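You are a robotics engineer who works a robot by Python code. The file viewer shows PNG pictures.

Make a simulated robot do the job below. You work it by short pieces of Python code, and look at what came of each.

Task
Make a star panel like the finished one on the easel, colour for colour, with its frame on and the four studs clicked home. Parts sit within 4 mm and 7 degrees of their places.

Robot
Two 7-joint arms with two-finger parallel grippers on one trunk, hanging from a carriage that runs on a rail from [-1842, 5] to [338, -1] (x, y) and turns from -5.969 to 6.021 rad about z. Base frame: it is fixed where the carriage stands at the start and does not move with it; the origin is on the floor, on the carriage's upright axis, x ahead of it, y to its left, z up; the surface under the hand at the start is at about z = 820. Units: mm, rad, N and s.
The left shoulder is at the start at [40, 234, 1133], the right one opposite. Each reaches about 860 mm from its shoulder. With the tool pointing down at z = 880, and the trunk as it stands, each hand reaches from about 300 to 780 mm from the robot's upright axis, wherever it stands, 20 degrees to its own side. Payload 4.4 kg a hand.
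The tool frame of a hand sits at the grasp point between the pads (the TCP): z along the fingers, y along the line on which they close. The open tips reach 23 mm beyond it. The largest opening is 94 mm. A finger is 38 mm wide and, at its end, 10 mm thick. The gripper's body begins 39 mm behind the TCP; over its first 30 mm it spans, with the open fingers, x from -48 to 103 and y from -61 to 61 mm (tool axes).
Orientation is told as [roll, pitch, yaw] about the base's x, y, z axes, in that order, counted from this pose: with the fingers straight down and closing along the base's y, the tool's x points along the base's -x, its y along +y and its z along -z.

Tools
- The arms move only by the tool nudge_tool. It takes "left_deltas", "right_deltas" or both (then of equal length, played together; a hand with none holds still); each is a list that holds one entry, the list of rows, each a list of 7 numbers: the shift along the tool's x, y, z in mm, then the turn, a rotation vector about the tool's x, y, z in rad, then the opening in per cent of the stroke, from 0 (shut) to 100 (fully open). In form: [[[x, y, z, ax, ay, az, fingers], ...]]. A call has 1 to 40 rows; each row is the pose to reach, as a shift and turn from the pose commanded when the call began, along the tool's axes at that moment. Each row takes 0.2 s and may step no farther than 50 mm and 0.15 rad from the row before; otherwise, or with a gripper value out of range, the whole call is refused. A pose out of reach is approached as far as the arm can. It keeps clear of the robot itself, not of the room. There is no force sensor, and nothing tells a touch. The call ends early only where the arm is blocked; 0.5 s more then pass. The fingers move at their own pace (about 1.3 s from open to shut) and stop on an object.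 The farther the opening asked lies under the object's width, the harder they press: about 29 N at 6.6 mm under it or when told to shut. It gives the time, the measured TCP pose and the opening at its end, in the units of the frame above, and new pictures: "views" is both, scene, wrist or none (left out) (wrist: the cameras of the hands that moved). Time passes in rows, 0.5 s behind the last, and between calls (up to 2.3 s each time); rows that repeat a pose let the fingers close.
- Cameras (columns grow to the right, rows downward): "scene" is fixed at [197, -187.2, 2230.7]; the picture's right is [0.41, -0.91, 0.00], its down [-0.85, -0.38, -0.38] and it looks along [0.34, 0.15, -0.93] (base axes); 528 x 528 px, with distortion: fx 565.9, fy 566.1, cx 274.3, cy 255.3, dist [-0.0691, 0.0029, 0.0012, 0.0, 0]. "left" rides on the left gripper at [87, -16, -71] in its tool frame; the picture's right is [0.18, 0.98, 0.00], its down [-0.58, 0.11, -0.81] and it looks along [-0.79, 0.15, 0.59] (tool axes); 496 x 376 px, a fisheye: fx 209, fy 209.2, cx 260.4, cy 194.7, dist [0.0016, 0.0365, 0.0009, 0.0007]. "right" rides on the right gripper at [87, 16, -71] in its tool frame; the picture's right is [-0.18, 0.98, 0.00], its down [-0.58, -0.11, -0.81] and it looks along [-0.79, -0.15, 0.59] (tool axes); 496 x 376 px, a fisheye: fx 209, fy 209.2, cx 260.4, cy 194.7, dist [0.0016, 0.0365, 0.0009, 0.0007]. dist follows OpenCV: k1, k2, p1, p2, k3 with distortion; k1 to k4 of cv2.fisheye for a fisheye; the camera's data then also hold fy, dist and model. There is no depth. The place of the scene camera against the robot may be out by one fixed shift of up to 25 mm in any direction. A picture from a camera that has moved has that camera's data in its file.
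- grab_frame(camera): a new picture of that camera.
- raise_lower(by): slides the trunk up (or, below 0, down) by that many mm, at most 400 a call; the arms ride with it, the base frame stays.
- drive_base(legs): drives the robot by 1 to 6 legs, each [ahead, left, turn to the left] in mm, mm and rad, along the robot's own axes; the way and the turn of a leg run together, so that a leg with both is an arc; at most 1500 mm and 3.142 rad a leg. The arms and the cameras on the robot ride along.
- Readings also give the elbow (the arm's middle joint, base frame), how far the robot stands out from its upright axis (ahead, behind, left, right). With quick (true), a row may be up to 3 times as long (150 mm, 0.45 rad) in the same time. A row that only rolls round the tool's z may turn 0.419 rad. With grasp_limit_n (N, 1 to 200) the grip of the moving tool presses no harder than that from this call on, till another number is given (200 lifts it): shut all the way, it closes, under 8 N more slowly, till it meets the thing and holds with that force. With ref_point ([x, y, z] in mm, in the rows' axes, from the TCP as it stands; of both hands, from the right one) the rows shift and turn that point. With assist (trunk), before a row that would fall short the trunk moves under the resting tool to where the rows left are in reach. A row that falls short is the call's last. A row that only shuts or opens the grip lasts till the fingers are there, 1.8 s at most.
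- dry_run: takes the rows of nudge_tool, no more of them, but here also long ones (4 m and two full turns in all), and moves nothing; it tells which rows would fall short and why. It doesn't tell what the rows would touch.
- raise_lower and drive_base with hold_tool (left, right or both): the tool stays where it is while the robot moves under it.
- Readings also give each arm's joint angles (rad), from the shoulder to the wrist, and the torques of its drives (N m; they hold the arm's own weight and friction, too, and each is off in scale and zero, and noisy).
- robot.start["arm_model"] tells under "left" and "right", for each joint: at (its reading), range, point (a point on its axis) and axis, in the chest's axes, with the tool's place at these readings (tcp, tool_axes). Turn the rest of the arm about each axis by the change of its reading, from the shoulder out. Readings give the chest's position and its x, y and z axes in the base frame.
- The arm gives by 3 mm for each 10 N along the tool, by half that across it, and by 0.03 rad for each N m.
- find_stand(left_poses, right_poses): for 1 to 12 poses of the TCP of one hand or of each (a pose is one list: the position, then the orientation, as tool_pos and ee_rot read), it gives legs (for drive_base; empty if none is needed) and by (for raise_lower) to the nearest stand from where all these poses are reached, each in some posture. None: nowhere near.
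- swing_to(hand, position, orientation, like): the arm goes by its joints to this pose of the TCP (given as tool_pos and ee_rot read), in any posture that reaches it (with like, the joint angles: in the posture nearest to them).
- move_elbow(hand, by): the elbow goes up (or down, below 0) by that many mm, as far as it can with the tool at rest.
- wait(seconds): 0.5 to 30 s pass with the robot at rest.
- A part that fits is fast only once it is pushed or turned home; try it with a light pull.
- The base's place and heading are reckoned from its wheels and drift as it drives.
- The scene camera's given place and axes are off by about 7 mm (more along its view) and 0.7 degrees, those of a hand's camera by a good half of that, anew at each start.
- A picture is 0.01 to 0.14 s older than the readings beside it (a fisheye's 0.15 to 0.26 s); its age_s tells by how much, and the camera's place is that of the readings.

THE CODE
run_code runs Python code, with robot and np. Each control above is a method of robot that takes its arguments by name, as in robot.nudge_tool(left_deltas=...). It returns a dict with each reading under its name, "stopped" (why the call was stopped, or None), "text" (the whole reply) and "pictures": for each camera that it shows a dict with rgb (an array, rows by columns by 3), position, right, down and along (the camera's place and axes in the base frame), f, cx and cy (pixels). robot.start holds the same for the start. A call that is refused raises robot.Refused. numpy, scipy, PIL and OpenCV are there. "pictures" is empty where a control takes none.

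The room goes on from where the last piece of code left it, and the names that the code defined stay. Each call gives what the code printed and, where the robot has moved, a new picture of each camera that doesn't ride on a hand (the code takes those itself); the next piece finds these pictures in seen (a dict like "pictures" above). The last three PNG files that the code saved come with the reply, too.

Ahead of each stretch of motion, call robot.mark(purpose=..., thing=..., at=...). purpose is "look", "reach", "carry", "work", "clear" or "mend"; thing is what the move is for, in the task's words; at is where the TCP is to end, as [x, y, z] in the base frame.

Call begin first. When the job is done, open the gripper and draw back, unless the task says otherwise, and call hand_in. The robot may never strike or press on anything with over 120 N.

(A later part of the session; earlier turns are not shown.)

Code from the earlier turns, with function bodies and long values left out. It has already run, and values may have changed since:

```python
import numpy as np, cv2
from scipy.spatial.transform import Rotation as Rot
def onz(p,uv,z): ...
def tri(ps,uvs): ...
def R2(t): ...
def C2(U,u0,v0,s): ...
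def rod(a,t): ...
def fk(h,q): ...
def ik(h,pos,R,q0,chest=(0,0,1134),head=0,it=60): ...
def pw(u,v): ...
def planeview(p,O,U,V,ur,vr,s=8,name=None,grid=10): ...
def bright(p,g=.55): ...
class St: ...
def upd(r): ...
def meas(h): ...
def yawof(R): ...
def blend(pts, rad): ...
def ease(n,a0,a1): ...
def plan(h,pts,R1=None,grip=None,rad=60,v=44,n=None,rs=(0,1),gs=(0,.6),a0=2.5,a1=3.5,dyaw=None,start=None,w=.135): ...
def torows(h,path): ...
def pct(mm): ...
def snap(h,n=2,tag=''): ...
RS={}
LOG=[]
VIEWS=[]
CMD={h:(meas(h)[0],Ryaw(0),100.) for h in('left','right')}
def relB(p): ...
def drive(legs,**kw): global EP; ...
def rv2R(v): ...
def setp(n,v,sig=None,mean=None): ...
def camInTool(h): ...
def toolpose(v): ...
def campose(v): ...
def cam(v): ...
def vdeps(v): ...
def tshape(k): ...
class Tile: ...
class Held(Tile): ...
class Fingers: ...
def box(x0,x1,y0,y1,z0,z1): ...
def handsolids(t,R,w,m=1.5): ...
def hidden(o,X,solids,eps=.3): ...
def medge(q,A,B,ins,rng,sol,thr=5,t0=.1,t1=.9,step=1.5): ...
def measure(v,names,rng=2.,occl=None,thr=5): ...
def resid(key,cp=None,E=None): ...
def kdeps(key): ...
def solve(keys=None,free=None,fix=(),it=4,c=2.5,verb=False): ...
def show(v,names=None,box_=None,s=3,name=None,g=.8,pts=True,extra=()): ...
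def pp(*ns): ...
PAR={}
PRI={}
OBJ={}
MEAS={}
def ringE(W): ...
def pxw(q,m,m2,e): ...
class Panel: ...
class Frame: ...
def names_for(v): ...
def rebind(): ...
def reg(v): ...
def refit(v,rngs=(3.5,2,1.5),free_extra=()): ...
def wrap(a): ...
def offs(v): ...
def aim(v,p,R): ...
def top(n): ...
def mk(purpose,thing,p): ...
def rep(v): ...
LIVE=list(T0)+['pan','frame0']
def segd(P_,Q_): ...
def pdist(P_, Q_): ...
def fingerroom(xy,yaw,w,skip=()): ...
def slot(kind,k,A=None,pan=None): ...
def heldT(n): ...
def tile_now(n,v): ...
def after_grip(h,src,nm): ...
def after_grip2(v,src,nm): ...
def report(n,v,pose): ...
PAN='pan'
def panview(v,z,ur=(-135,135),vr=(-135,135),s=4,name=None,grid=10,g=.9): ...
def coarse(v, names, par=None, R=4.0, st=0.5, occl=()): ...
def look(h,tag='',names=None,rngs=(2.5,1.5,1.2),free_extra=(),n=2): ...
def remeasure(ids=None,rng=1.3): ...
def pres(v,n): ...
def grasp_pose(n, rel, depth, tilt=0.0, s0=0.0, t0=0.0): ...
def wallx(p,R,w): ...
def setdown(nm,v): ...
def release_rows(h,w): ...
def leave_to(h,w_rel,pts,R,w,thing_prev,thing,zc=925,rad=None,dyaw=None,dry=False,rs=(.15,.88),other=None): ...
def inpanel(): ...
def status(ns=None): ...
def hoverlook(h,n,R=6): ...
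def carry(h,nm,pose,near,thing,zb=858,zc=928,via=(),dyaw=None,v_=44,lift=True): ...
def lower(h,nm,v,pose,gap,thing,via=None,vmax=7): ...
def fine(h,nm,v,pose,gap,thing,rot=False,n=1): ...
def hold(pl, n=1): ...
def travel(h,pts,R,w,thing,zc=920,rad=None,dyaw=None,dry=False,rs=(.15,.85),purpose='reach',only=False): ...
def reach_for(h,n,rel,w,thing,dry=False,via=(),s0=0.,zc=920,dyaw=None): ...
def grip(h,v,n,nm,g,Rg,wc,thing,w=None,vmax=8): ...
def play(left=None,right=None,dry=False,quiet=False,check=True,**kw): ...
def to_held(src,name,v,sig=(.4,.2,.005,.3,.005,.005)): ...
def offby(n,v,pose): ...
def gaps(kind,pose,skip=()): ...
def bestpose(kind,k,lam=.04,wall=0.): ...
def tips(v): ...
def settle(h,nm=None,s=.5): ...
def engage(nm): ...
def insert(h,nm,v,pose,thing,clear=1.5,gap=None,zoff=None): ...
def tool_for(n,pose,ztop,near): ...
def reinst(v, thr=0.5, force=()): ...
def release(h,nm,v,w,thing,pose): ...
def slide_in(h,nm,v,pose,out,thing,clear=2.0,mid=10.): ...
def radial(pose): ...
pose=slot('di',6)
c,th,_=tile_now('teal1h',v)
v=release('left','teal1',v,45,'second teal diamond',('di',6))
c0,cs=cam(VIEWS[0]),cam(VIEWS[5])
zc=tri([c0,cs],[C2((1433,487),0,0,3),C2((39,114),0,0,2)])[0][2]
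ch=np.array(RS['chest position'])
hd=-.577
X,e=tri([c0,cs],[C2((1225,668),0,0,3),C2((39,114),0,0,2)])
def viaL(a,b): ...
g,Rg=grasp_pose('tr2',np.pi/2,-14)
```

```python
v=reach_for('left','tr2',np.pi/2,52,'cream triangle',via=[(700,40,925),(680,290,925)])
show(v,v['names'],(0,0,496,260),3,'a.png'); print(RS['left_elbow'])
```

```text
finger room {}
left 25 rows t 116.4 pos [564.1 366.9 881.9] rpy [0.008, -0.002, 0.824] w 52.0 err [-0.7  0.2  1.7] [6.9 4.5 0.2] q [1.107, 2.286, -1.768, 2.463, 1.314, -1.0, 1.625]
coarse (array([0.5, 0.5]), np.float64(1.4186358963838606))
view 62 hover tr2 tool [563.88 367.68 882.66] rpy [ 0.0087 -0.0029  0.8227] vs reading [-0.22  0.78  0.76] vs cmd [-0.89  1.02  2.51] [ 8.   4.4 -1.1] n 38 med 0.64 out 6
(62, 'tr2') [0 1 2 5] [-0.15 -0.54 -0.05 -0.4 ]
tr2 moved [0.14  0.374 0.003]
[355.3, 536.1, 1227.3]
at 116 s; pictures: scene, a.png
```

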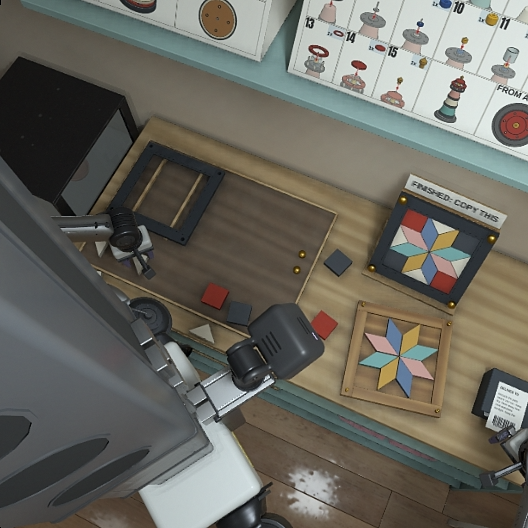

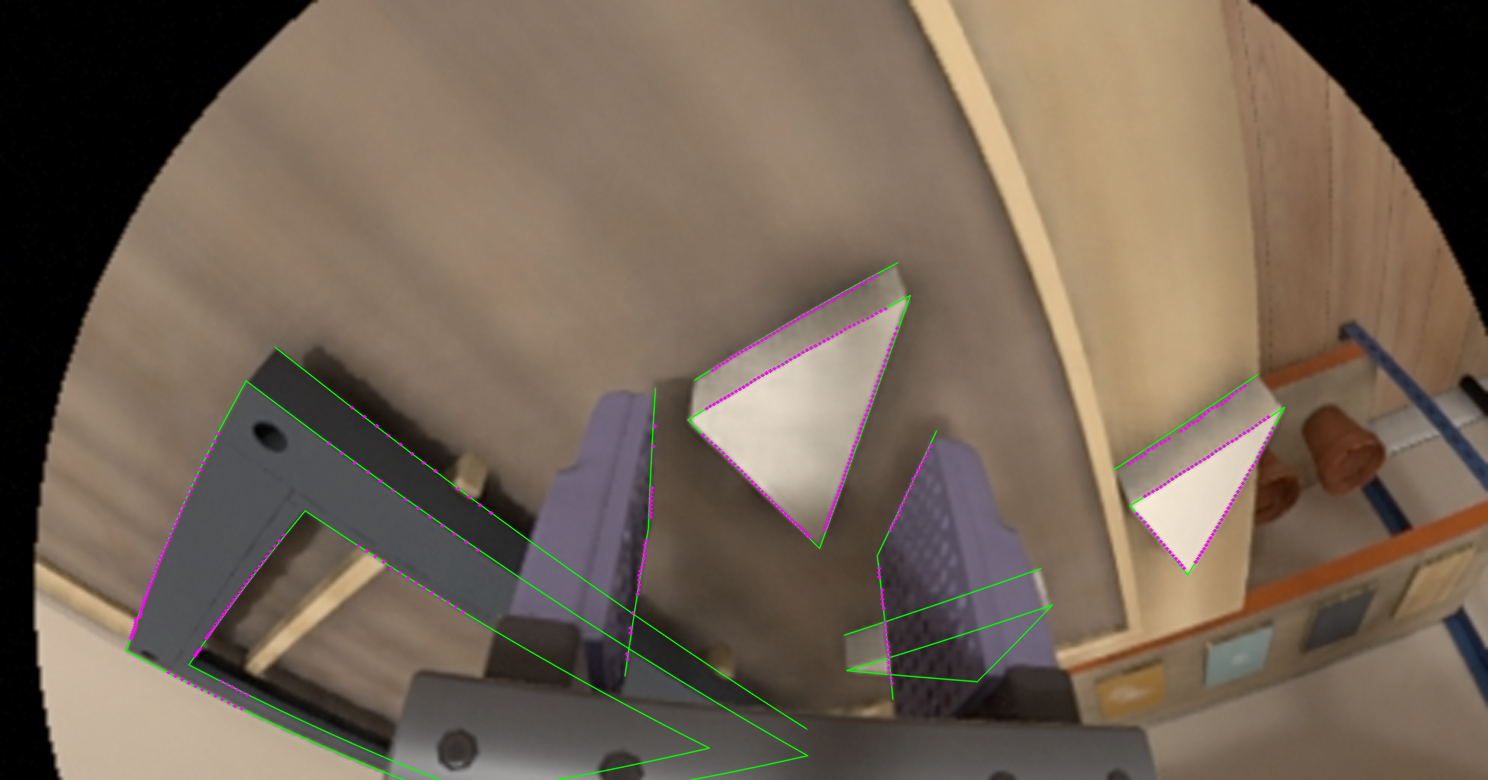

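```python
solve([k for k in MEAS if k[1].startswith('tr') and k[1]!='tray' or k[0]==v['id']],free=['size','tr1','tr2','tr3','tr4','v%d'%v['id']],it=2) if False else solve(it=2,verb=True)
pp('size'); pres(v,'tr2')
def grip(h,v,n,nm,g,Rg,wc,thing,w=None,vmax=8):
    g,Rg=aim(v,g,Rg); p0=CMD[h][0]; zo=offs(v)[0][2]; g[2]+=zo-(.4*zo-.3) if zo>0 else 0
    pl=plan(h,[np.r_[g[:2],max(g[2]+8,p0[2]-6)],g],Rg,grip=None if w is None else pct(w),rad=4,v=vmax,rs=(0,.5),a0=1.3,a1=2.5)
    pl+=[(g,Rg,pct(wc))]
    mk('reach',thing,g); play(**{h:pl})
    return after_grip(h,n,nm)
v=grip('left',v,'tr2','tr2',*grasp_pose('tr2',np.pi/2,4.),34.3,'cream triangle')
assert 36<RS['left_gripper_width']<39 and PAR['tr2h'][3]<21.
pose=bestpose('tr',1); p3=pose.copy(); p3[:2]+=3*radial(pose)
v=carry('left','tr2',p3,np.radians(11),'cream triangle',via=[(680,290,928),(700,40,928)]); reinst(v); status(); pose=bestpose('tr',1); report('tr2h',v,pose)
show(v,None,(60,0,440,240),4,'b.png',pts=False)
```

```text
n 4054 median|r| 0.53 >3: 0.027
size [54.6723 53.9996 54.011  15.131 ] +- [0.0367 0.0328 0.1302 0.0239]
(62, 'tr2') [0 1 2 5] [-0.07 -0.14  0.   -0.33]
left 6 rows t 118.4 pos [565.3 366.1 863.5] rpy [0.0, 0.0, 0.833] w 38.0 err [-0.6  0.2  2.1] [7.1 4.3 5.1] q [1.114, 2.244, -1.831, 2.44, 1.257, -0.958, 1.667]
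view 63 grip tr2 tool [565.57 365.74 862.89] rpy [-0.0005  0.0014  0.8317] vs reading [ 0.27 -0.36 -0.61] vs cmd [-0.31 -0.17  1.44] [5.8 4.9 3.8] n 32 med 0.6 out 2
held [ 0.385  0.    -1.571 19.735  0.    -0.001] moved [ 1.058 -0.971 -0.004] res [-0.6 -0.6 -0.4 -2.2  0.5 -0.2 -1.9 -2. ]
best tr 1 shift uv [-0.23  0.06] deg -0.03 {"pink2p'": 1.06, 'teal2p': 1.12, '+v': 0.89}
left 23 rows t 123.1 pos [ 587.2 -271.2  892.8] rpy [0.001, 0.002, 0.192] w 37.6 err [ 3.  -1.1 -0.1] [0.6 2.2 2.8] q [1.267, 0.265, -1.428, 1.719, 1.292, -1.672, 2.189]
view 64 hover place tr2 tool [ 584.93 -270.28  892.79] rpy [0.001  0.0012 0.1917] vs reading [-2.27  0.92 -0.01] vs cmd [ 0.76 -0.21 -0.08] [0.8 1.3 2.5] n 136 med 0.74 out 7
held [ 0.54  -0.233 -1.585 20.237  0.003 -0.005] res [-0.4  0.3  0.5 -0.9  0.3  0.6 -1.  -1.8]
tile off [ 0.93 -0.39] deg -0.65 bottom over floor 19.55 tilt [-0.0027 -0.0048]
moved: ["blue2p''"]
  yel1p'' ('di', 7) off uv [-0.06 -0.58] deg -0.7
  yel2p ('di', 3) off uv [ 0.52 -0.51] deg -0.25
  pink2p' ('di', 1) off uv [0.17 0.78] deg -0.05
  pink1p' ('di', 5) off uv [0.55 0.68] deg -0.35
  blue1p ('di', 0) off uv [-1.9   0.44] deg -0.28
  blue2p'' ('di', 4) off uv [ 0.21 -0.91] deg -0.83
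  teal2p ('di', 2) off uv [-1.22  1.16] deg -0.12
  teal1p ('di', 6) off uv [ 0.25 -0.37] deg -0.44
best tr 1 shift uv [-0.23  0.06] deg -0.01 {"pink2p'": 1.06, 'teal2p': 1.12, '+v': 0.9}
held [ 0.527 -0.236 -1.584 20.228  0.003 -0.004] res [-0.4  0.4  0.5 -0.9  0.4  0.6 -1.1 -1.9]
tile off [0.33 2.55] deg -0.66 bottom over floor 19.56 tilt [-0.0019 -0.0045]
at 123 s; pictures: scene, b.png
```

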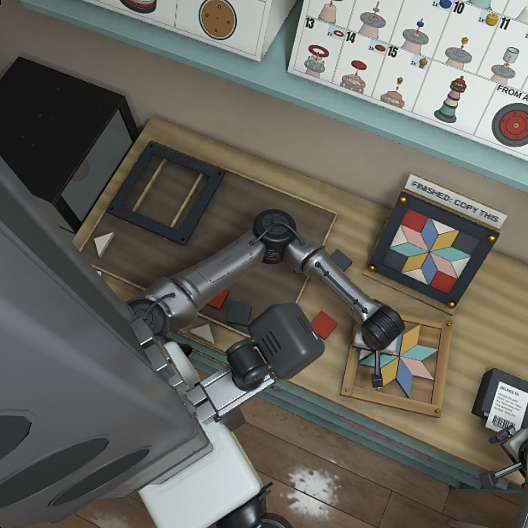

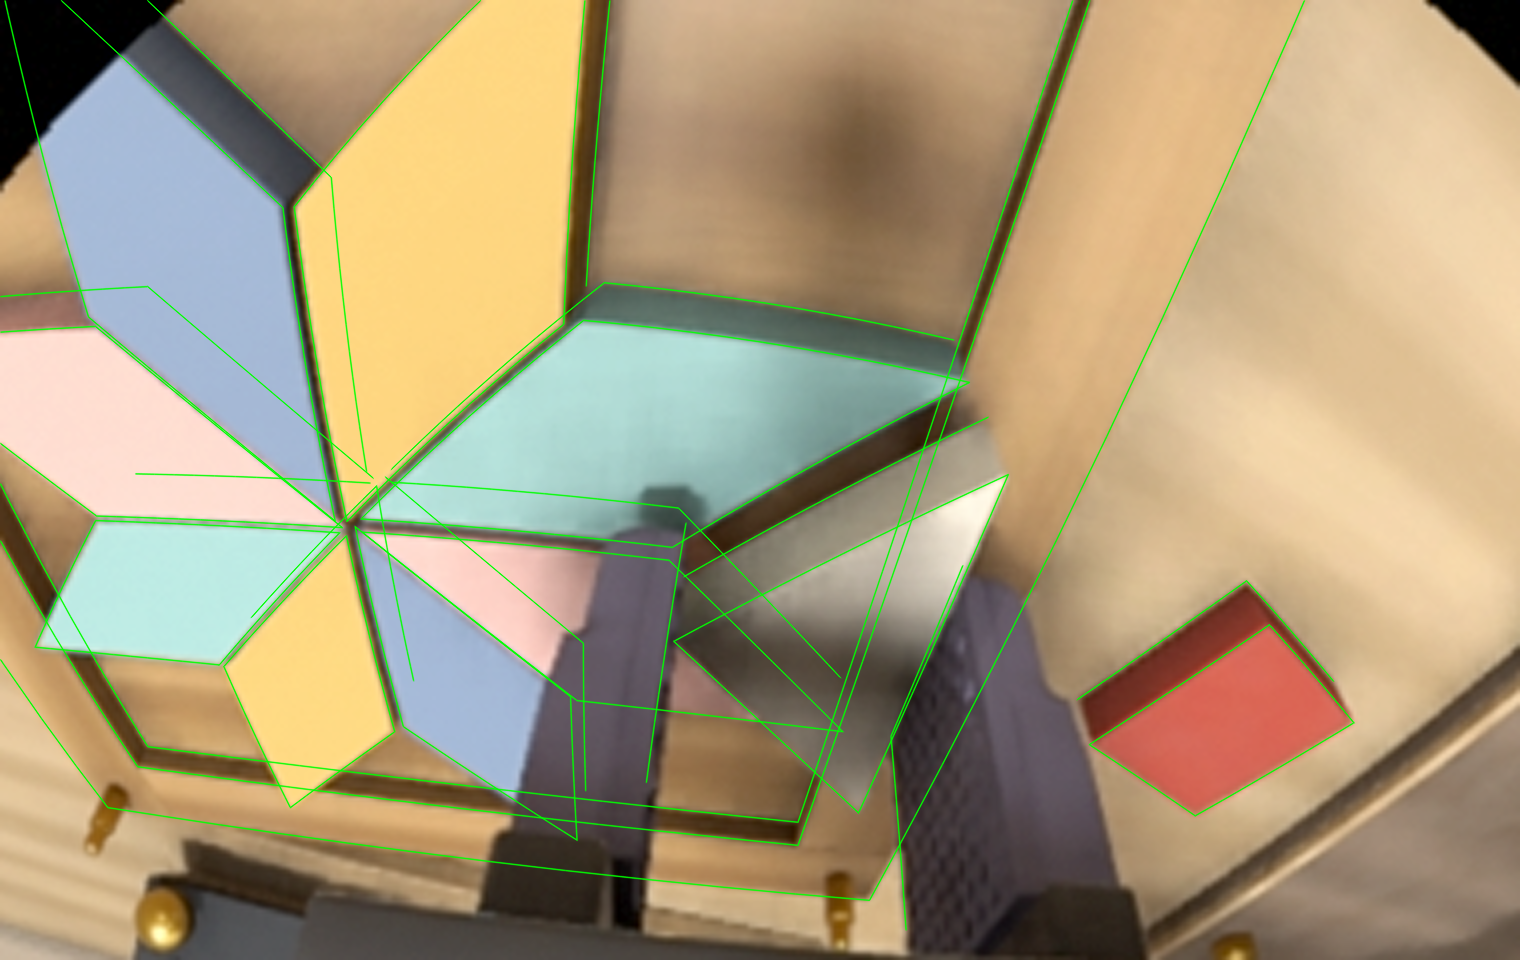

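```python
src24=r'''
def slide(h,nm,v,pose,out,thing,mid=10.5,zlag=.8):
    n=nm+'h'; p,R=tool_for(n,pose,PAR['zs'][2]+mid+zlag+PAR['size'][3],yawof(CMD[h][1])); p,R=aim(v,p,R); p0,R0,g=CMD[h]
    o=np.r_[out,0]; rv=Rot.from_matrix(R0.T@R).as_rotvec(); a=np.r_[p[:2],p0[2]-1.5]+o
    pl=[(a,R,g)]+[(x,R,g) for x in(a+(p+o-a)*.5,p+o*.85+[0,0,.5],p+o*.35,p)]
    mk('carry',thing,p); play(**{h:hold(pl,2)},quiet=True)
    return check(h,nm,pose,'mid ')
def check(h,nm,pose,tag):
    n=nm+'h'; v=look(h,tag+nm,LIVE+[n],free_extra=[n]+inpanel()); reinst(v); rep(v); report(n,v,pose)
    c,th,_=tile_now(n,v); v['gaps']=gaps(OBJ[n].kind,np.r_[c[:2],th]); print('tips over tops',tips(v).round(2),'gaps',v['gaps']); return v
def down(h,nm,v,pose,thing,clear=2.,k=1.):
    hn=nm+'h'; c,th,_=tile_now(hn,v); p0,R0,g=CMD[h]; m={'di':np.pi,'sq':np.pi/2,'tr':2*np.pi}[OBJ[hn].kind]
    d=np.r_[k*(pose[:2]-c[:2]),clear-tips(v)]; da=-((th-pose[2]+m/2)%m-m/2); R=rod([0,0,1],da)@R0 if abs(da)>.006 else R0
    pl=[(p0+d*[1,1,f],R,g) for f in(.15,.55,1.)]
    mk('carry',thing,p0+d); play(**{h:hold(pl,1)},quiet=True)
    return check(h,nm,pose,'low ')
'''
open('lib24.py','w').write(src24); exec(src24)
PRI['tr2h'][1][[1,2,4]]=[.25,.004,.008]; refit(v,(1.3,),['tr2h']); report('tr2h',v,pose)
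pose[:2]-=.3*radial(pose)
v=slide('left','tr2',v,pose,2.5*radial(pose),'cream triangle')
show(v,None,(160,60,400,240),6,'b.png',pts=False)
```

```text
held [ 0.536 -0.247 -1.58  20.144  0.007 -0.002] res [ 0.3 -0.   1.1 -2.2  0.6  0.5 -1.1 -1.6]
tile off [0.34 2.54] deg -0.4 bottom over floor 19.65 tilt [ 0.0006 -0.0075]
view 65 mid tr2 tool [ 584.46 -272.84  883.13] rpy [0.0013 0.0014 0.193 ] vs reading [ 0.36 -0.44  0.73] vs cmd [ 0.6   0.05 -1.39] [ 1.8  2.9 -3.2] n 132 med 0.68 out 2
held [ 0.505 -0.279 -1.582 20.148  0.004  0.   ] res [-0.   0.1  0.6 -1.3  0.2 -0.3]
tile off [-0.19  0.24] deg -0.43 bottom over floor 9.99 tilt [ 0.0025 -0.005 ]
tips over tops 6.73 gaps {"pink2p'": 0.89, 'teal2p': 1.02, '+v': 0.65}
at 125 s; pictures: scene, b.png
```

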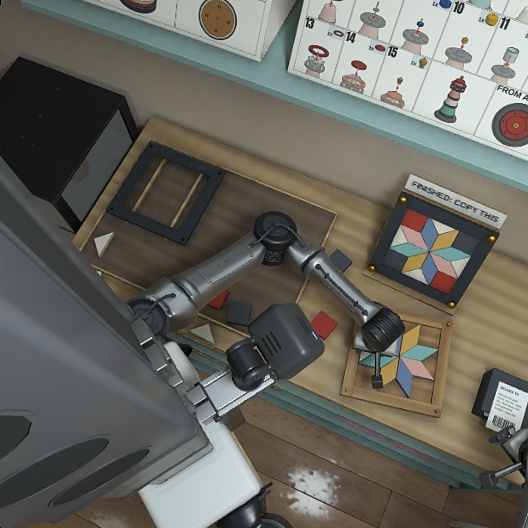

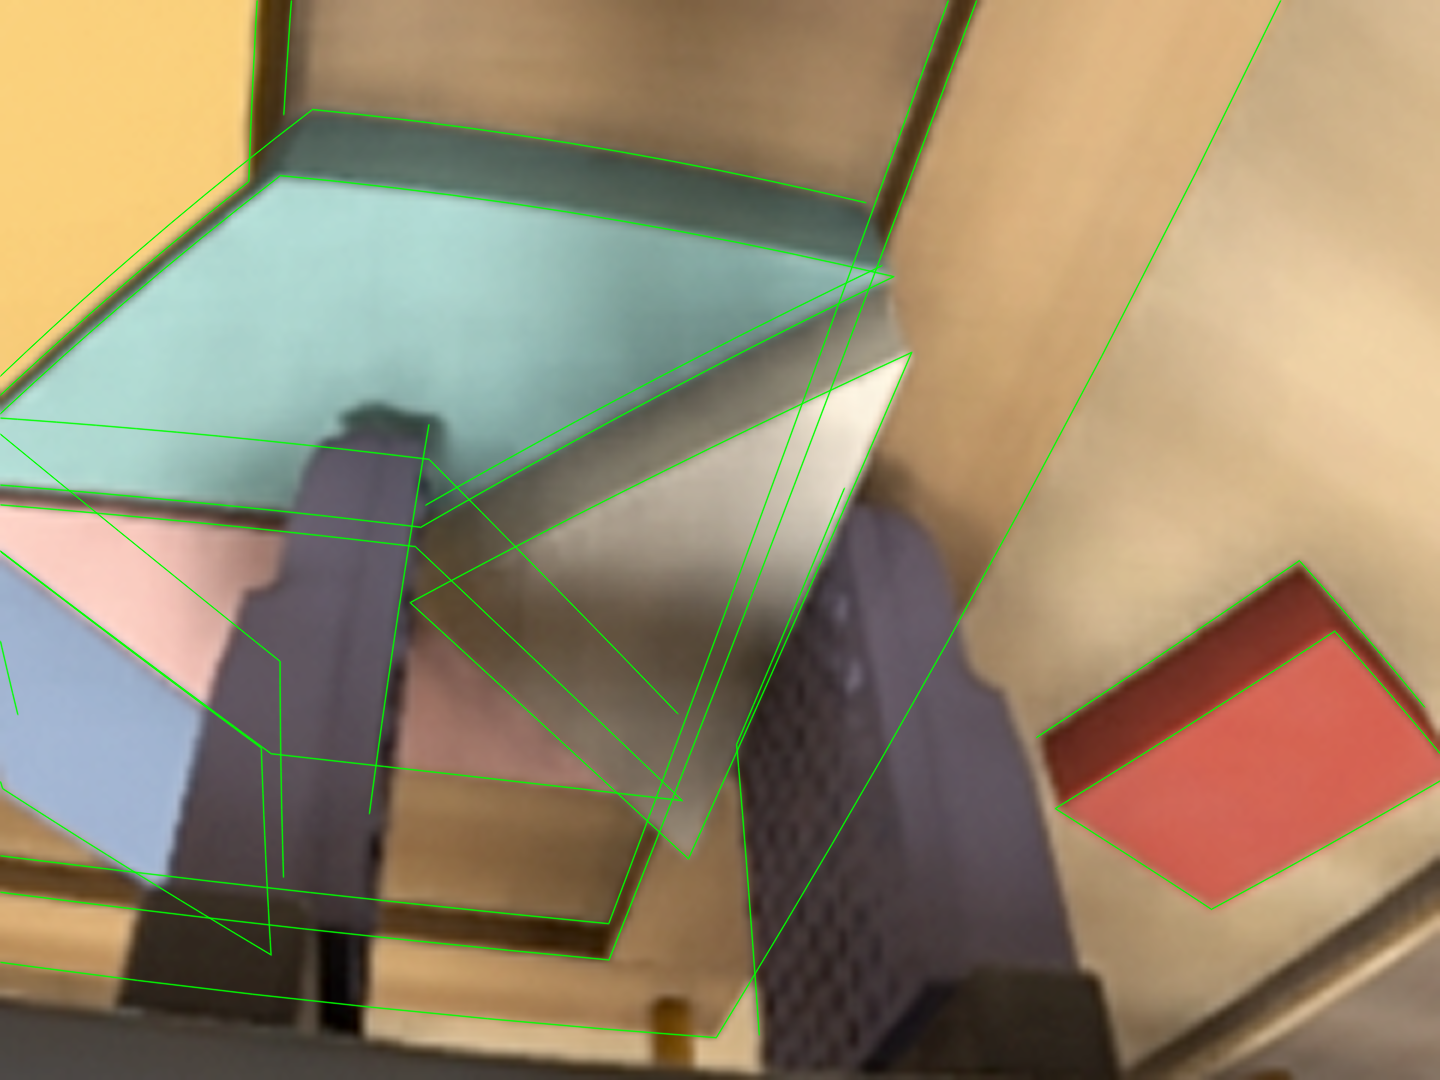

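```python
v=down('left','tr2',v,pose,'cream triangle')
assert min(v['gaps'].values())>-.1 and offby('tr2',v,pose)[1]<6.5
v=release('left','tr2',v,45,'cream triangle',('tr',1))
show(v,None,(160,60,400,240),6,'b.png',pts=False)
```

```text
view 66 low tr2 tool [ 584.49 -272.85  879.31] rpy [0.0007 0.0013 0.2016] vs reading [-1.41  0.65  0.61] vs cmd [ 0.44  0.28 -0.47] [ 1.2  2.7 -2. ] n 130 med 0.7 out 4
held [ 0.507 -0.284 -1.583 20.154  0.002 -0.   ] res [ 0.3  0.7  0.5 -1.2  0.2 -0.6]
tile off [-0.16  0.22] deg -0.02 bottom over floor 6.17 tilt [ 0.0016 -0.0021]
tips over tops 2.93 gaps {"pink2p'": 1.11, 'teal2p': 1.07, '+v': 0.95}
moved: ["pink2p''"]
view 67 released tr2 tool [ 584.39 -272.83  879.  ] rpy [0.0007 0.0011 0.2018] vs reading [-1.41  0.57  0.4 ] vs cmd [ 0.34  0.3  -0.79] [ 1.3  2.5 -1.8] n 134 med 0.83 out 6
(67, 'tr2p') [0 1 2] [-0.24 -0.42 -0.26]
  yel1p'' ('di', 7) off uv [ 0.07 -0.59] deg -0.67
  yel2p ('di', 3) off uv [ 0.53 -0.5 ] deg -0.3
  pink2p'' ('di', 1) off uv [0.18 0.01] deg -0.36
  pink1p' ('di', 5) off uv [0.56 0.65] deg -0.3
  blue1p ('di', 0) off uv [-1.89  0.43] deg -0.27
  blue2p'' ('di', 4) off uv [ 0.1  -0.95] deg -0.95
  teal2p ('di', 2) off uv [-1.24  1.13] deg -0.06
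  teal1p ('di', 6) off uv [ 0.43 -0.49] deg -0.3
  tr2p ('tr', 1) off uv [0.89 0.64] deg 0.17
at 127 s; pictures: scene, b.png
```

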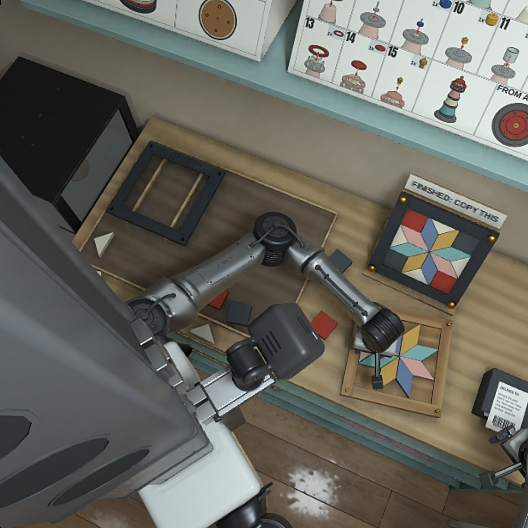

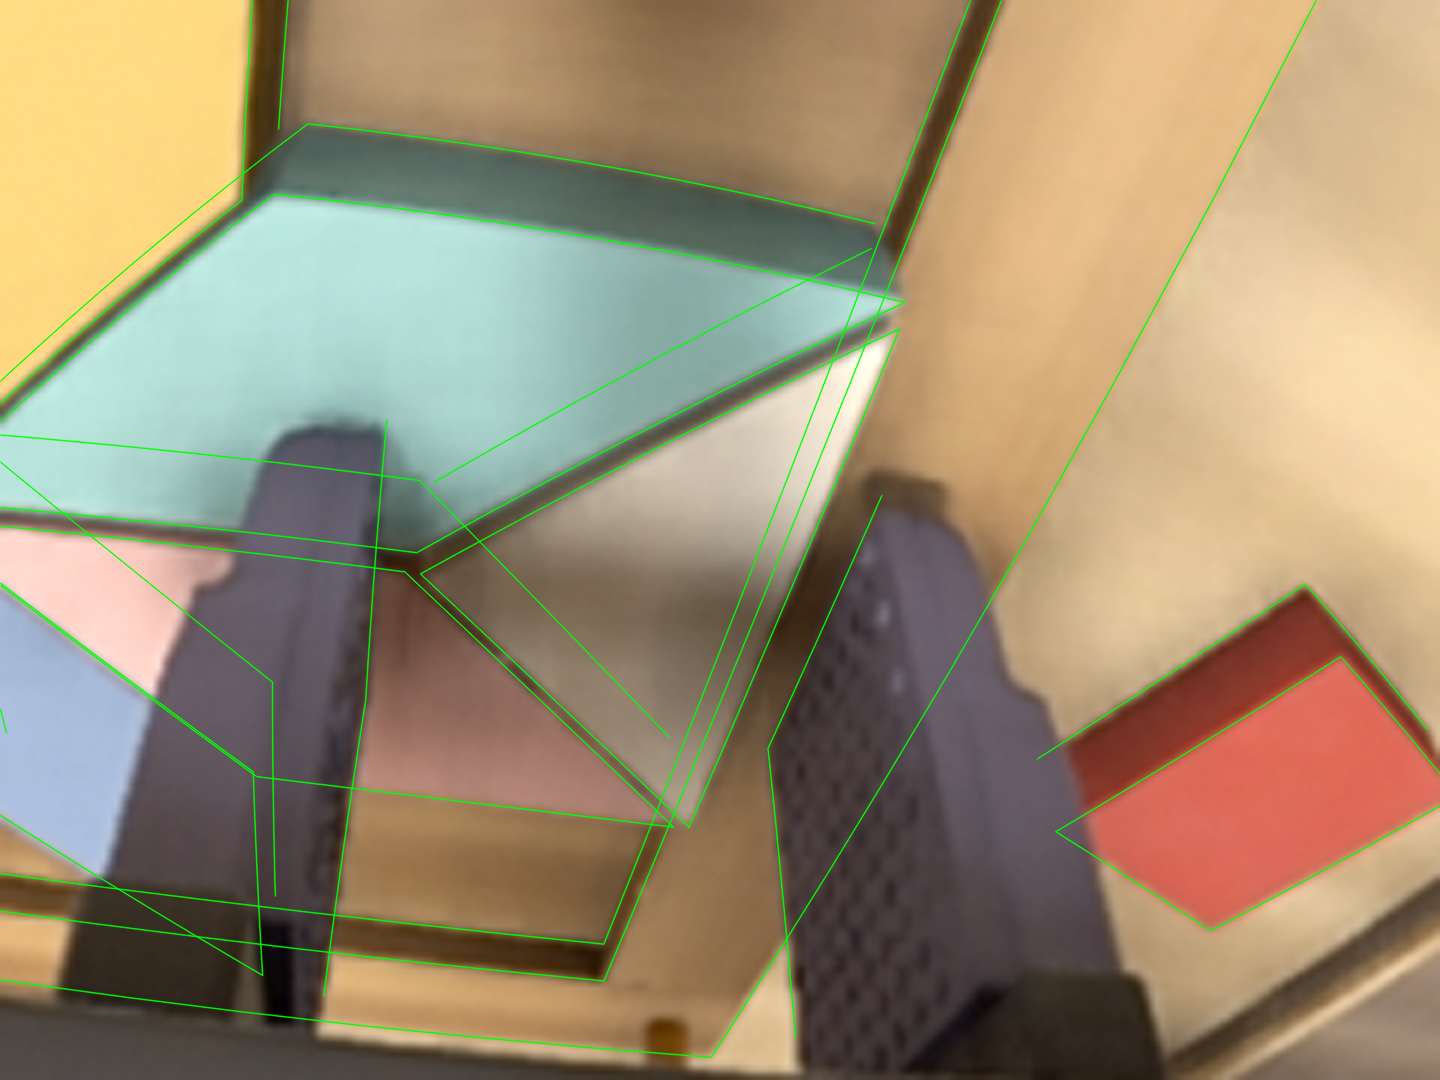

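```python
src25=r'''
def fetch(h,n,rel,k,near,thing,via=(),depth=4.,w=None,s0=0.,t0=0.,back=None,dyaw=None,dyaw0=None):
    kind=OBJ[n].kind; wd={'tr':38.1,'sq':54.6}[kind]
    v=reach_for(h,n,rel,w or wd+13,thing,via=via,s0=s0,dyaw=dyaw0)
    assert len(MEAS[v['id'],n]['i'])>=3 and np.median(abs(resid((v['id'],n))))<2.5
    v=grip(h,v,n,n,*grasp_pose(n,rel,depth,0,s0,t0),wd-3.8,thing)
    assert wd-1.5<RS[h+'_gripper_width']<wd+1 and PAR[n+'h'][3]<21.6
    return bring(h,n,k,near,thing,via[::-1] if back is None else back,dyaw)
def bring(h,n,k,near,thing,via=(),dyaw=None):
    kind=OBJ[n+'h'].kind; pose=bestpose(kind,k); p3=pose.copy(); p3[:2]+=OUT[kind]*radial(pose)
    v=carry(h,n,p3,near,thing,via=via,dyaw=dyaw); PRI[n+'h'][1][[1,2,4]]=[.25,.004,.008]; refit(v,(1.3,),[n+'h']); reinst(v)
    pose=bestpose(kind,k,wall=-.25); report(n+'h',v,pose); return v,pose
OUT={'tr':2.5,'sq':3.5}
'''
open('lib25.py','w').write(src25); exec(src25)
VIA=[(700,40,925),(680,290,925)]
v,pose=fetch('left','tr3',-np.pi/2,3,np.radians(11),'second cream triangle',via=VIA)
v=slide('left','tr3',v,pose,2.5*radial(pose),'second cream triangle')
show(v,None,(160,60,400,240),6,'b.png',pts=False)
```

```text
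finger room {}
left 25 rows t 132.0 pos [565.3 494.2 882.3] rpy [0.002, 0.01, 0.0] w 51.4 err [1.2 0.3 2.1] [ 2.  10.   0.7] q [1.175, 2.428, -1.838, 2.145, 1.546, -0.976, 0.262]
coarse (array([ 0. , -0.5]), np.float64(1.3063262383473597))
view 68 hover tr3 tool [563.38 494.27 882.5 ] rpy [ 0.0027  0.0094 -0.0002] vs reading [-1.92  0.07  0.2 ] vs cmd [-0.73  0.41  2.35] [2.7 9.4 0.6] n 24 med 0.35 out 3
(68, 'tr3') [0 3 1 2] [-0.07  0.04 -0.08 -0.12]
tr3 moved [-0.03  -0.007  0.001]
left 5 rows t 134.1 pos [565.3 493.6 864.4] rpy [-0.003, -0.006, 0.002] w 37.2 err [0.5 0.2 2.9] [-0.3  3.4  1.9] q [1.192, 2.403, -1.894, 2.129, 1.511, -0.929, 0.276]
view 69 grip tr3 tool [565.15 494.01 864.18] rpy [-0.0012 -0.0049  0.0006] vs reading [-0.15  0.41 -0.22] vs cmd [0.34 0.57 2.67] [1.5 4.5 0.6] n 22 med 0.5 out 2
held [-1.23   0.     1.571 21.023  0.     0.005] moved [-0.056  0.139  0.009] res [ 2.6 -1.9 -0.6 -0.1  0.4 -1.2 -1.2  0.3]
best tr 3 shift uv [-0.18  0.01] deg -0.04 {"pink1p'": 1.19, 'teal1p': 1.15, '-v': 0.96}
left 29 rows t 140.1 pos [ 616.3 -424.3  892. ] rpy [0.001, 0.004, 0.184] w 37.4 err [ 0.8  0.  -2.2] [ 0.2  4.1 -5.1] q [1.335, -0.166, -1.398, 0.909, 1.262, -1.592, 1.815]
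view 70 hover place tr3 tool [ 616.05 -424.96  892.99] rpy [0.0008 0.0045 0.1838] vs reading [-0.25 -0.66  0.99] vs cmd [ 0.56 -0.65 -1.16] [-0.   4.6 -5.3] n 116 med 0.69 out 6
held [-1.397 -0.027  1.576 21.001 -0.008 -0.001] res [ 1.  -0.2 -0.6 -0.4  0.9 -0.6 -0.3  0.4]
tile off [ 0.3 -0.7] deg -0.0 bottom over floor 19.0 tilt [0.0016 0.008 ]
moved: ["blue2p'''"]
best tr 3 shift uv [-0.24  0.12] deg -0.03 {"pink1p'": 1.07, 'teal1p': 1.03, '-v': 1.07}
held [-1.387 -0.069  1.574 20.963 -0.007 -0.002] res [ 1.9 -0.4 -0.3 -0.6  0.8 -0.5 -0.   0.2]
tile off [ 0.92 -3.31] deg -0.1 bottom over floor 19.0 tilt [0.0012 0.0061]
moved: ["yel1p'''"]
view 71 mid tr3 tool [ 615.26 -421.22  884.61] rpy [0.0021 0.0041 0.1933] vs reading [-0.54 -0.12 -0.19] vs cmd [ 0.79 -0.22 -1.85] [1.5 8.9 2.5] n 116 med 0.6 out 2
held [-1.351 -0.017  1.575 21.011 -0.01  -0.   ] res [ 0.7 -0.5  0.  -0.9  0.2 -1.  -0.1 -0. ]
tile off [0.11 0.52] deg 0.46 bottom over floor 10.61 tilt [0.0025 0.0086]
tips over tops 8.13 gaps {"pink1p'": 0.76, 'teal1p': 0.2, '-v': 1.29}
at 142 s; pictures: scene, b.png
```

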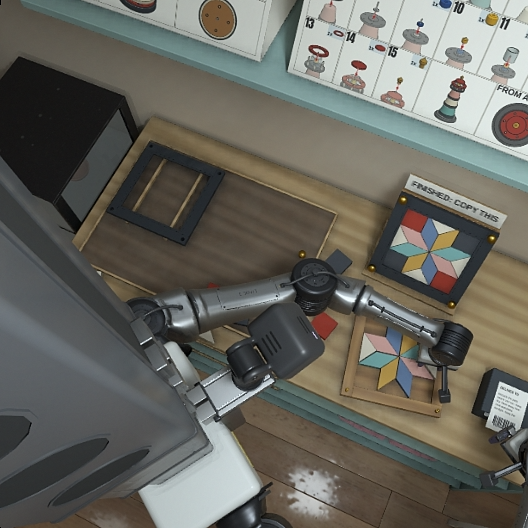

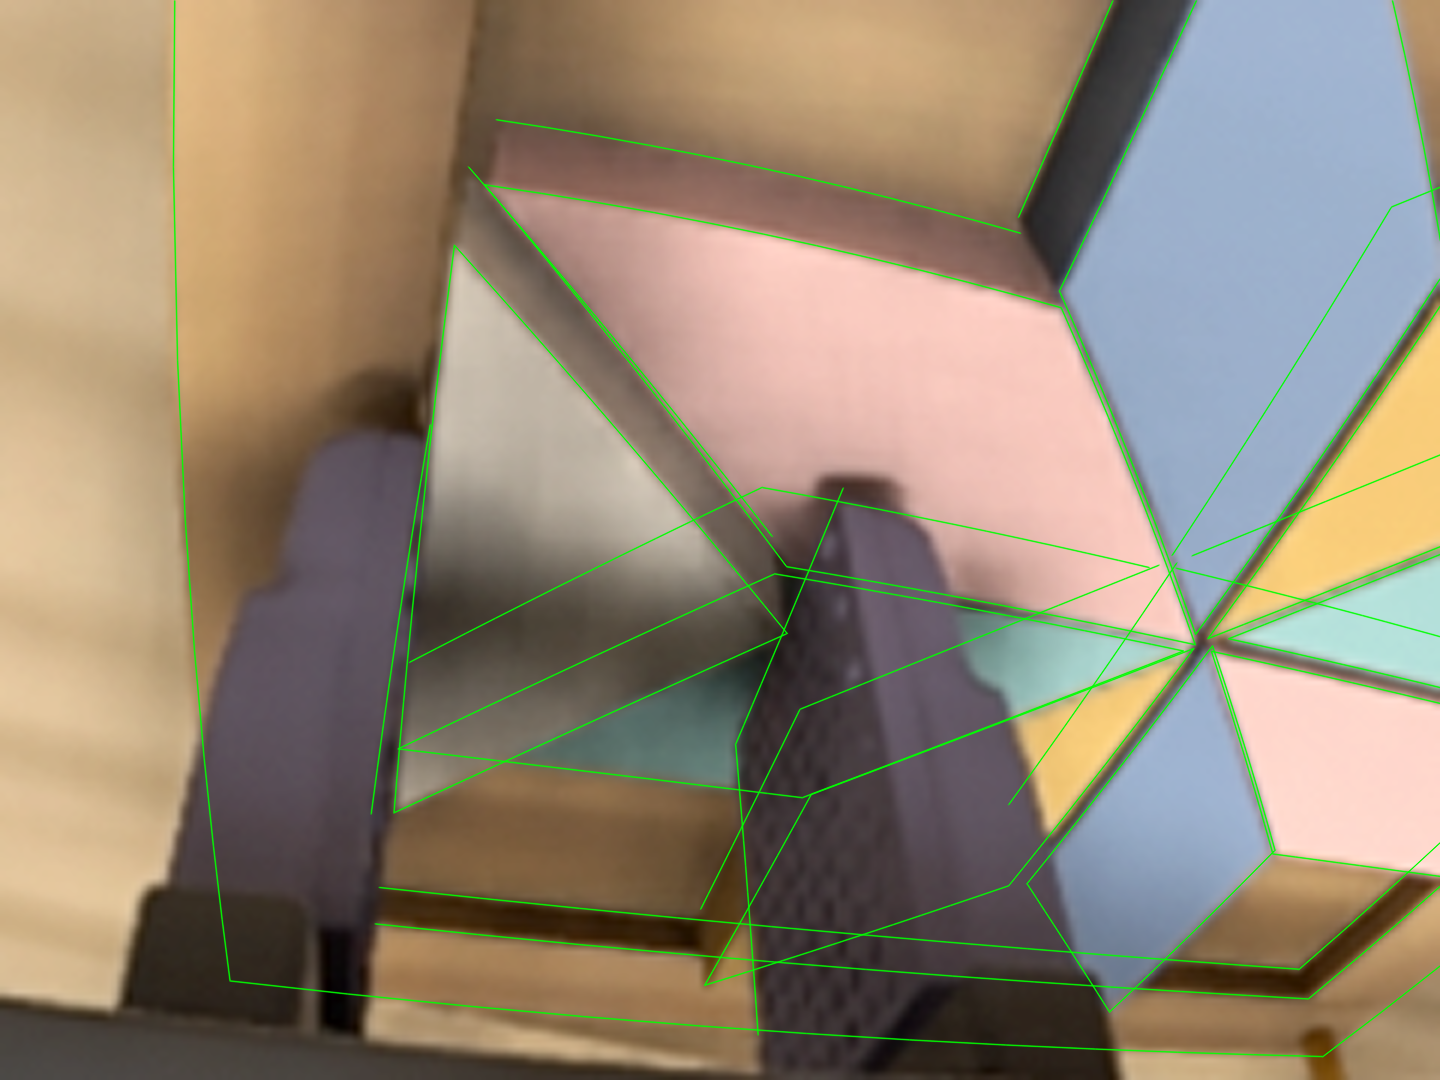

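```python
v=down('left','tr3',v,pose,'second cream triangle',k=.6,clear=2.)
assert min(v['gaps'].values())>-.1 and offby('tr3',v,pose)[1]<6.5
v=release('left','tr3',v,45,'second cream triangle',('tr',3))
show(v,None,(110,60,350,240),6,'b.png',pts=False)
assert np.median(abs(resid((v['id'],'tr3p'))))<3
g,Rg=grasp_pose('tr4',np.pi/2,-7); LIVE.append('tray')
travel('left',VIA+[(560,450,920),np.r_[g[:2],905],g],Rg,50,'third cream triangle',rad=[35,100,100,80,30])
r=robot.wait(seconds=.5); upd(r)
v=hoverlook('left','tr4'); pres(v,'tray')
t,R=toolpose(v); print('tips over tile top',t[2]-PAR['fing'][1]-top('tr4'),'over rim',t[2]-PAR['fing'][1]-PAR['zs'][1]-PAR['tray'][6])
show(v,v['names'],(0,0,496,260),3,'a.png')
```

```text
view 72 low tr3 tool [ 615.   -421.33  879.42] rpy [ 0.0045 -0.0043  0.1847] vs reading [ 0.2  -0.83  0.52] vs cmd [ 0.6  -0.01 -0.9 ] [5.5 1.1 2. ] n 112 med 0.7 out 3
held [-1.366 -0.018  1.574 20.931 -0.009  0.002] res [-0.1 -1.   0.4 -0.9 -0.7  2.2]
tile off [0.   0.51] deg -0.07 bottom over floor 5.49 tilt [-0.0027  0.0045]
tips over tops 2.88 gaps {"pink1p'": 0.81, 'teal1p': 0.59, '-v': 1.52}
view 73 released tr3 tool [ 615.17 -421.73  878.77] rpy [ 0.0039 -0.0048  0.1847] vs reading [ 0.17 -0.83 -0.43] vs cmd [ 0.76 -0.42 -1.55] [5.  0.5 1.9] n 116 med 0.73 out 6
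(73, 'tr3p') [0 1 2] [-0.09 -0.23 -0.27]
  yel1p''' ('di', 7) off uv [-1.33 -0.77] deg -0.68
  yel2p ('di', 3) off uv [ 0.5 -0.5] deg -0.3
  pink2p'' ('di', 1) off uv [ 0.21 -0.2 ] deg -0.38
  pink1p' ('di', 5) off uv [0.56 0.66] deg -0.3
  blue1p ('di', 0) off uv [-1.94  0.47] deg -0.18
  blue2p''' ('di', 4) off uv [ 0.05 -1.14] deg -0.32
  teal2p ('di', 2) off uv [-1.24  1.12] deg -0.04
  teal1p ('di', 6) off uv [ 0.46 -0.56] deg -0.46
  tr2p ('tr', 1) off uv [1.04 0.91] deg 0.4
  tr3p ('tr', 3) off uv [0.42 0.85] deg -0.24
left 29 rows t 149.9 pos [474.4 457.6 867. ] rpy [0.002, -0.001, 1.114] w 50.1 err [-0.4  0.3  2.1] [ 1.8  1.4 -0. ] q [0.693, 2.426, -1.983, 2.368, 1.299, -0.414, 1.655]
coarse (array([ 0.5, -0.5]), np.float64(1.0731411066732706))
view 74 hover tr4 tool [474.64 457.6  867.7 ] rpy [0.006  0.0013 1.1141] vs reading [0.14 0.1  0.5 ] vs cmd [-0.16  0.27  2.77] [1.5 6.  0. ] n 34 med 0.52 out 0
(74, 'tr4') [0 1 2 5] [-0.02 -0.15  0.03 -0.68]
tr4 moved [0.024 0.014 0.003]
(74, 'tray') [1 5] [0.27 0.34]
tips over tile top 9.430274062394119 over rim 12.552839203465227
at 150 s; pictures: scene, b.png, a.png
```

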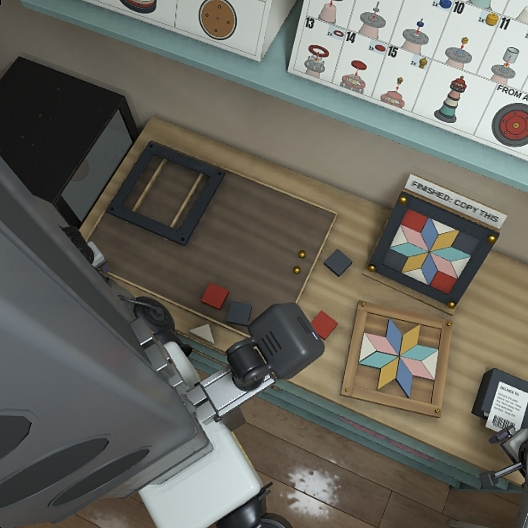

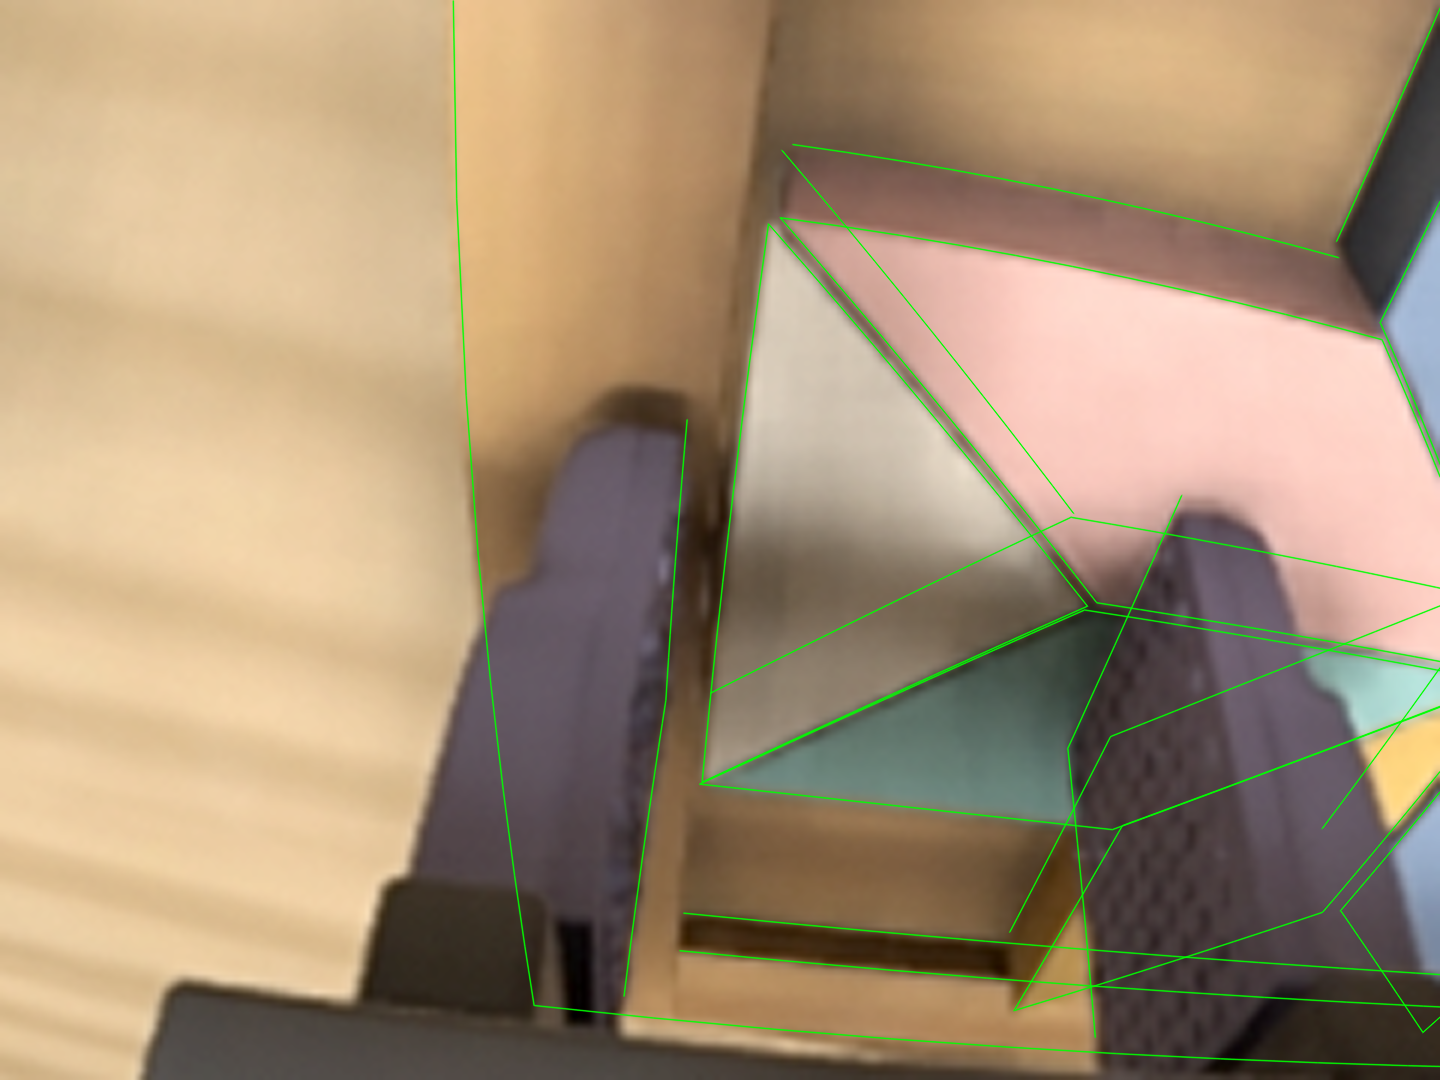

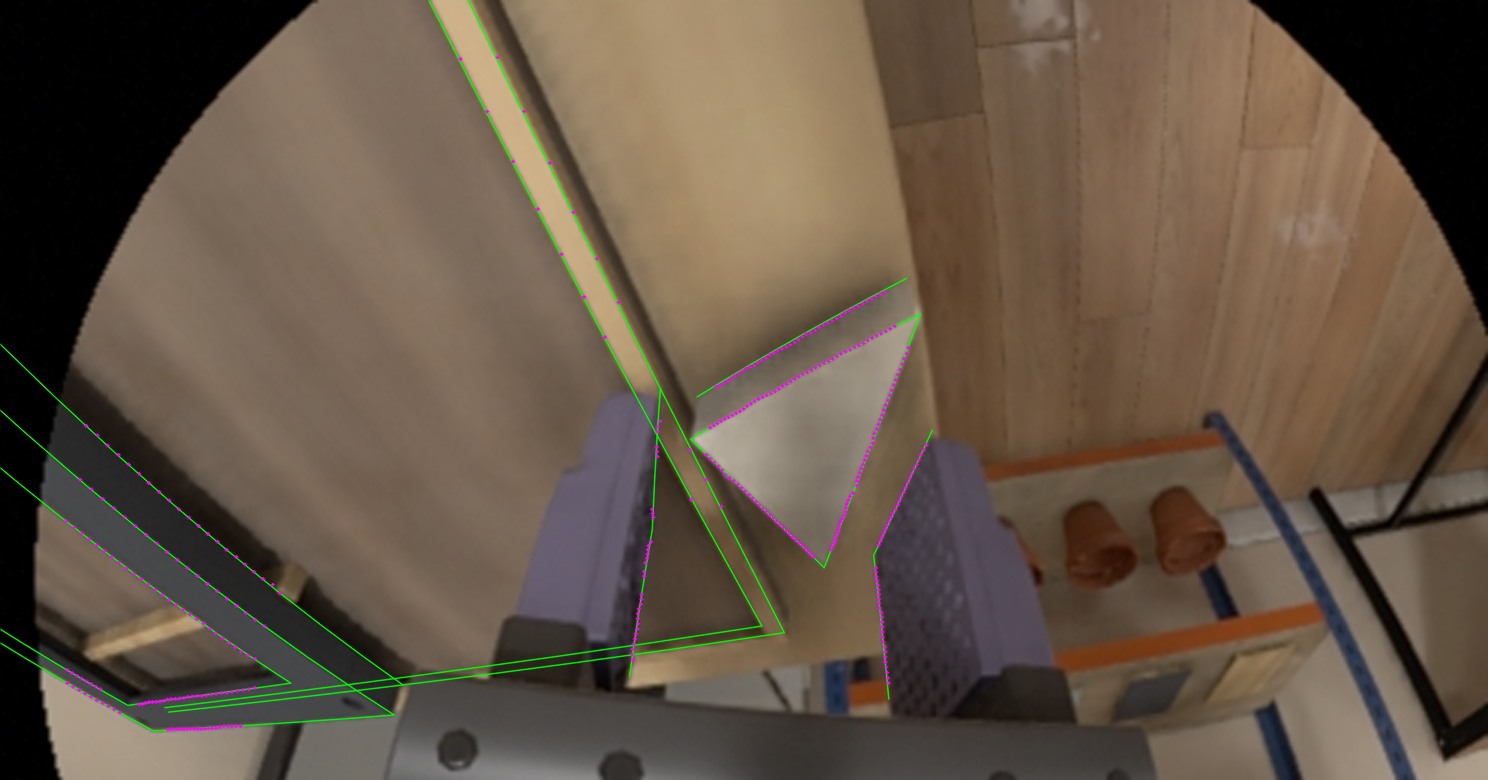

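```python
g,Rg=aim(v,*grasp_pose('tr4',np.pi/2,2.7))
pl=plan('left',[g],Rg,v=5,a0=1,a1=2); pl+=[pl[-1],(g,Rg,pct(34.3))]
mk('reach','third cream triangle',g); play(pl); v=after_grip('left','tr4','tr4'); LIVE.remove('tray')
print(engage('tr4'),LOG[-2][1]['left_joint torques'],RS['left_joint torques'])
show(v,v['names'],(160,60,400,240),6,'a.png',pts=False)
```

```text
left 6 rows t 152.4 pos [474.4 457.  856.7] rpy [-0.002, 0.001, 1.115] w 37.4 err [-0.6 -0.1  4.2] [-0.3  4.6 -1.9] q [0.737, 2.405, -2.018, 2.356, 1.236, -0.422, 1.702]
view 75 grip tr4 tool [475.33 457.44 855.99] rpy [-0.0013  0.0019  1.1153] vs reading [ 0.93  0.44 -0.71] vs cmd [0.34 0.35 3.53] [-0.8  5.6 -1.6] n 32 med 0.22 out 2
held [-0.642  0.    -1.571 21.058  0.    -0.002] moved [ 0.436 -0.644  0.003] res [-0.  -0.4  0.4 -1.3  1.  -0.  -3.1 -3.3]
2.284703496572128 [-4.97, 11.15, 2.13, 0.21, 0.15, 0.02, -0.08] [-4.28, 9.67, 1.16, 0.27, -0.07, 0.14, 0.03]
at 152 s; pictures: scene, a.png
```

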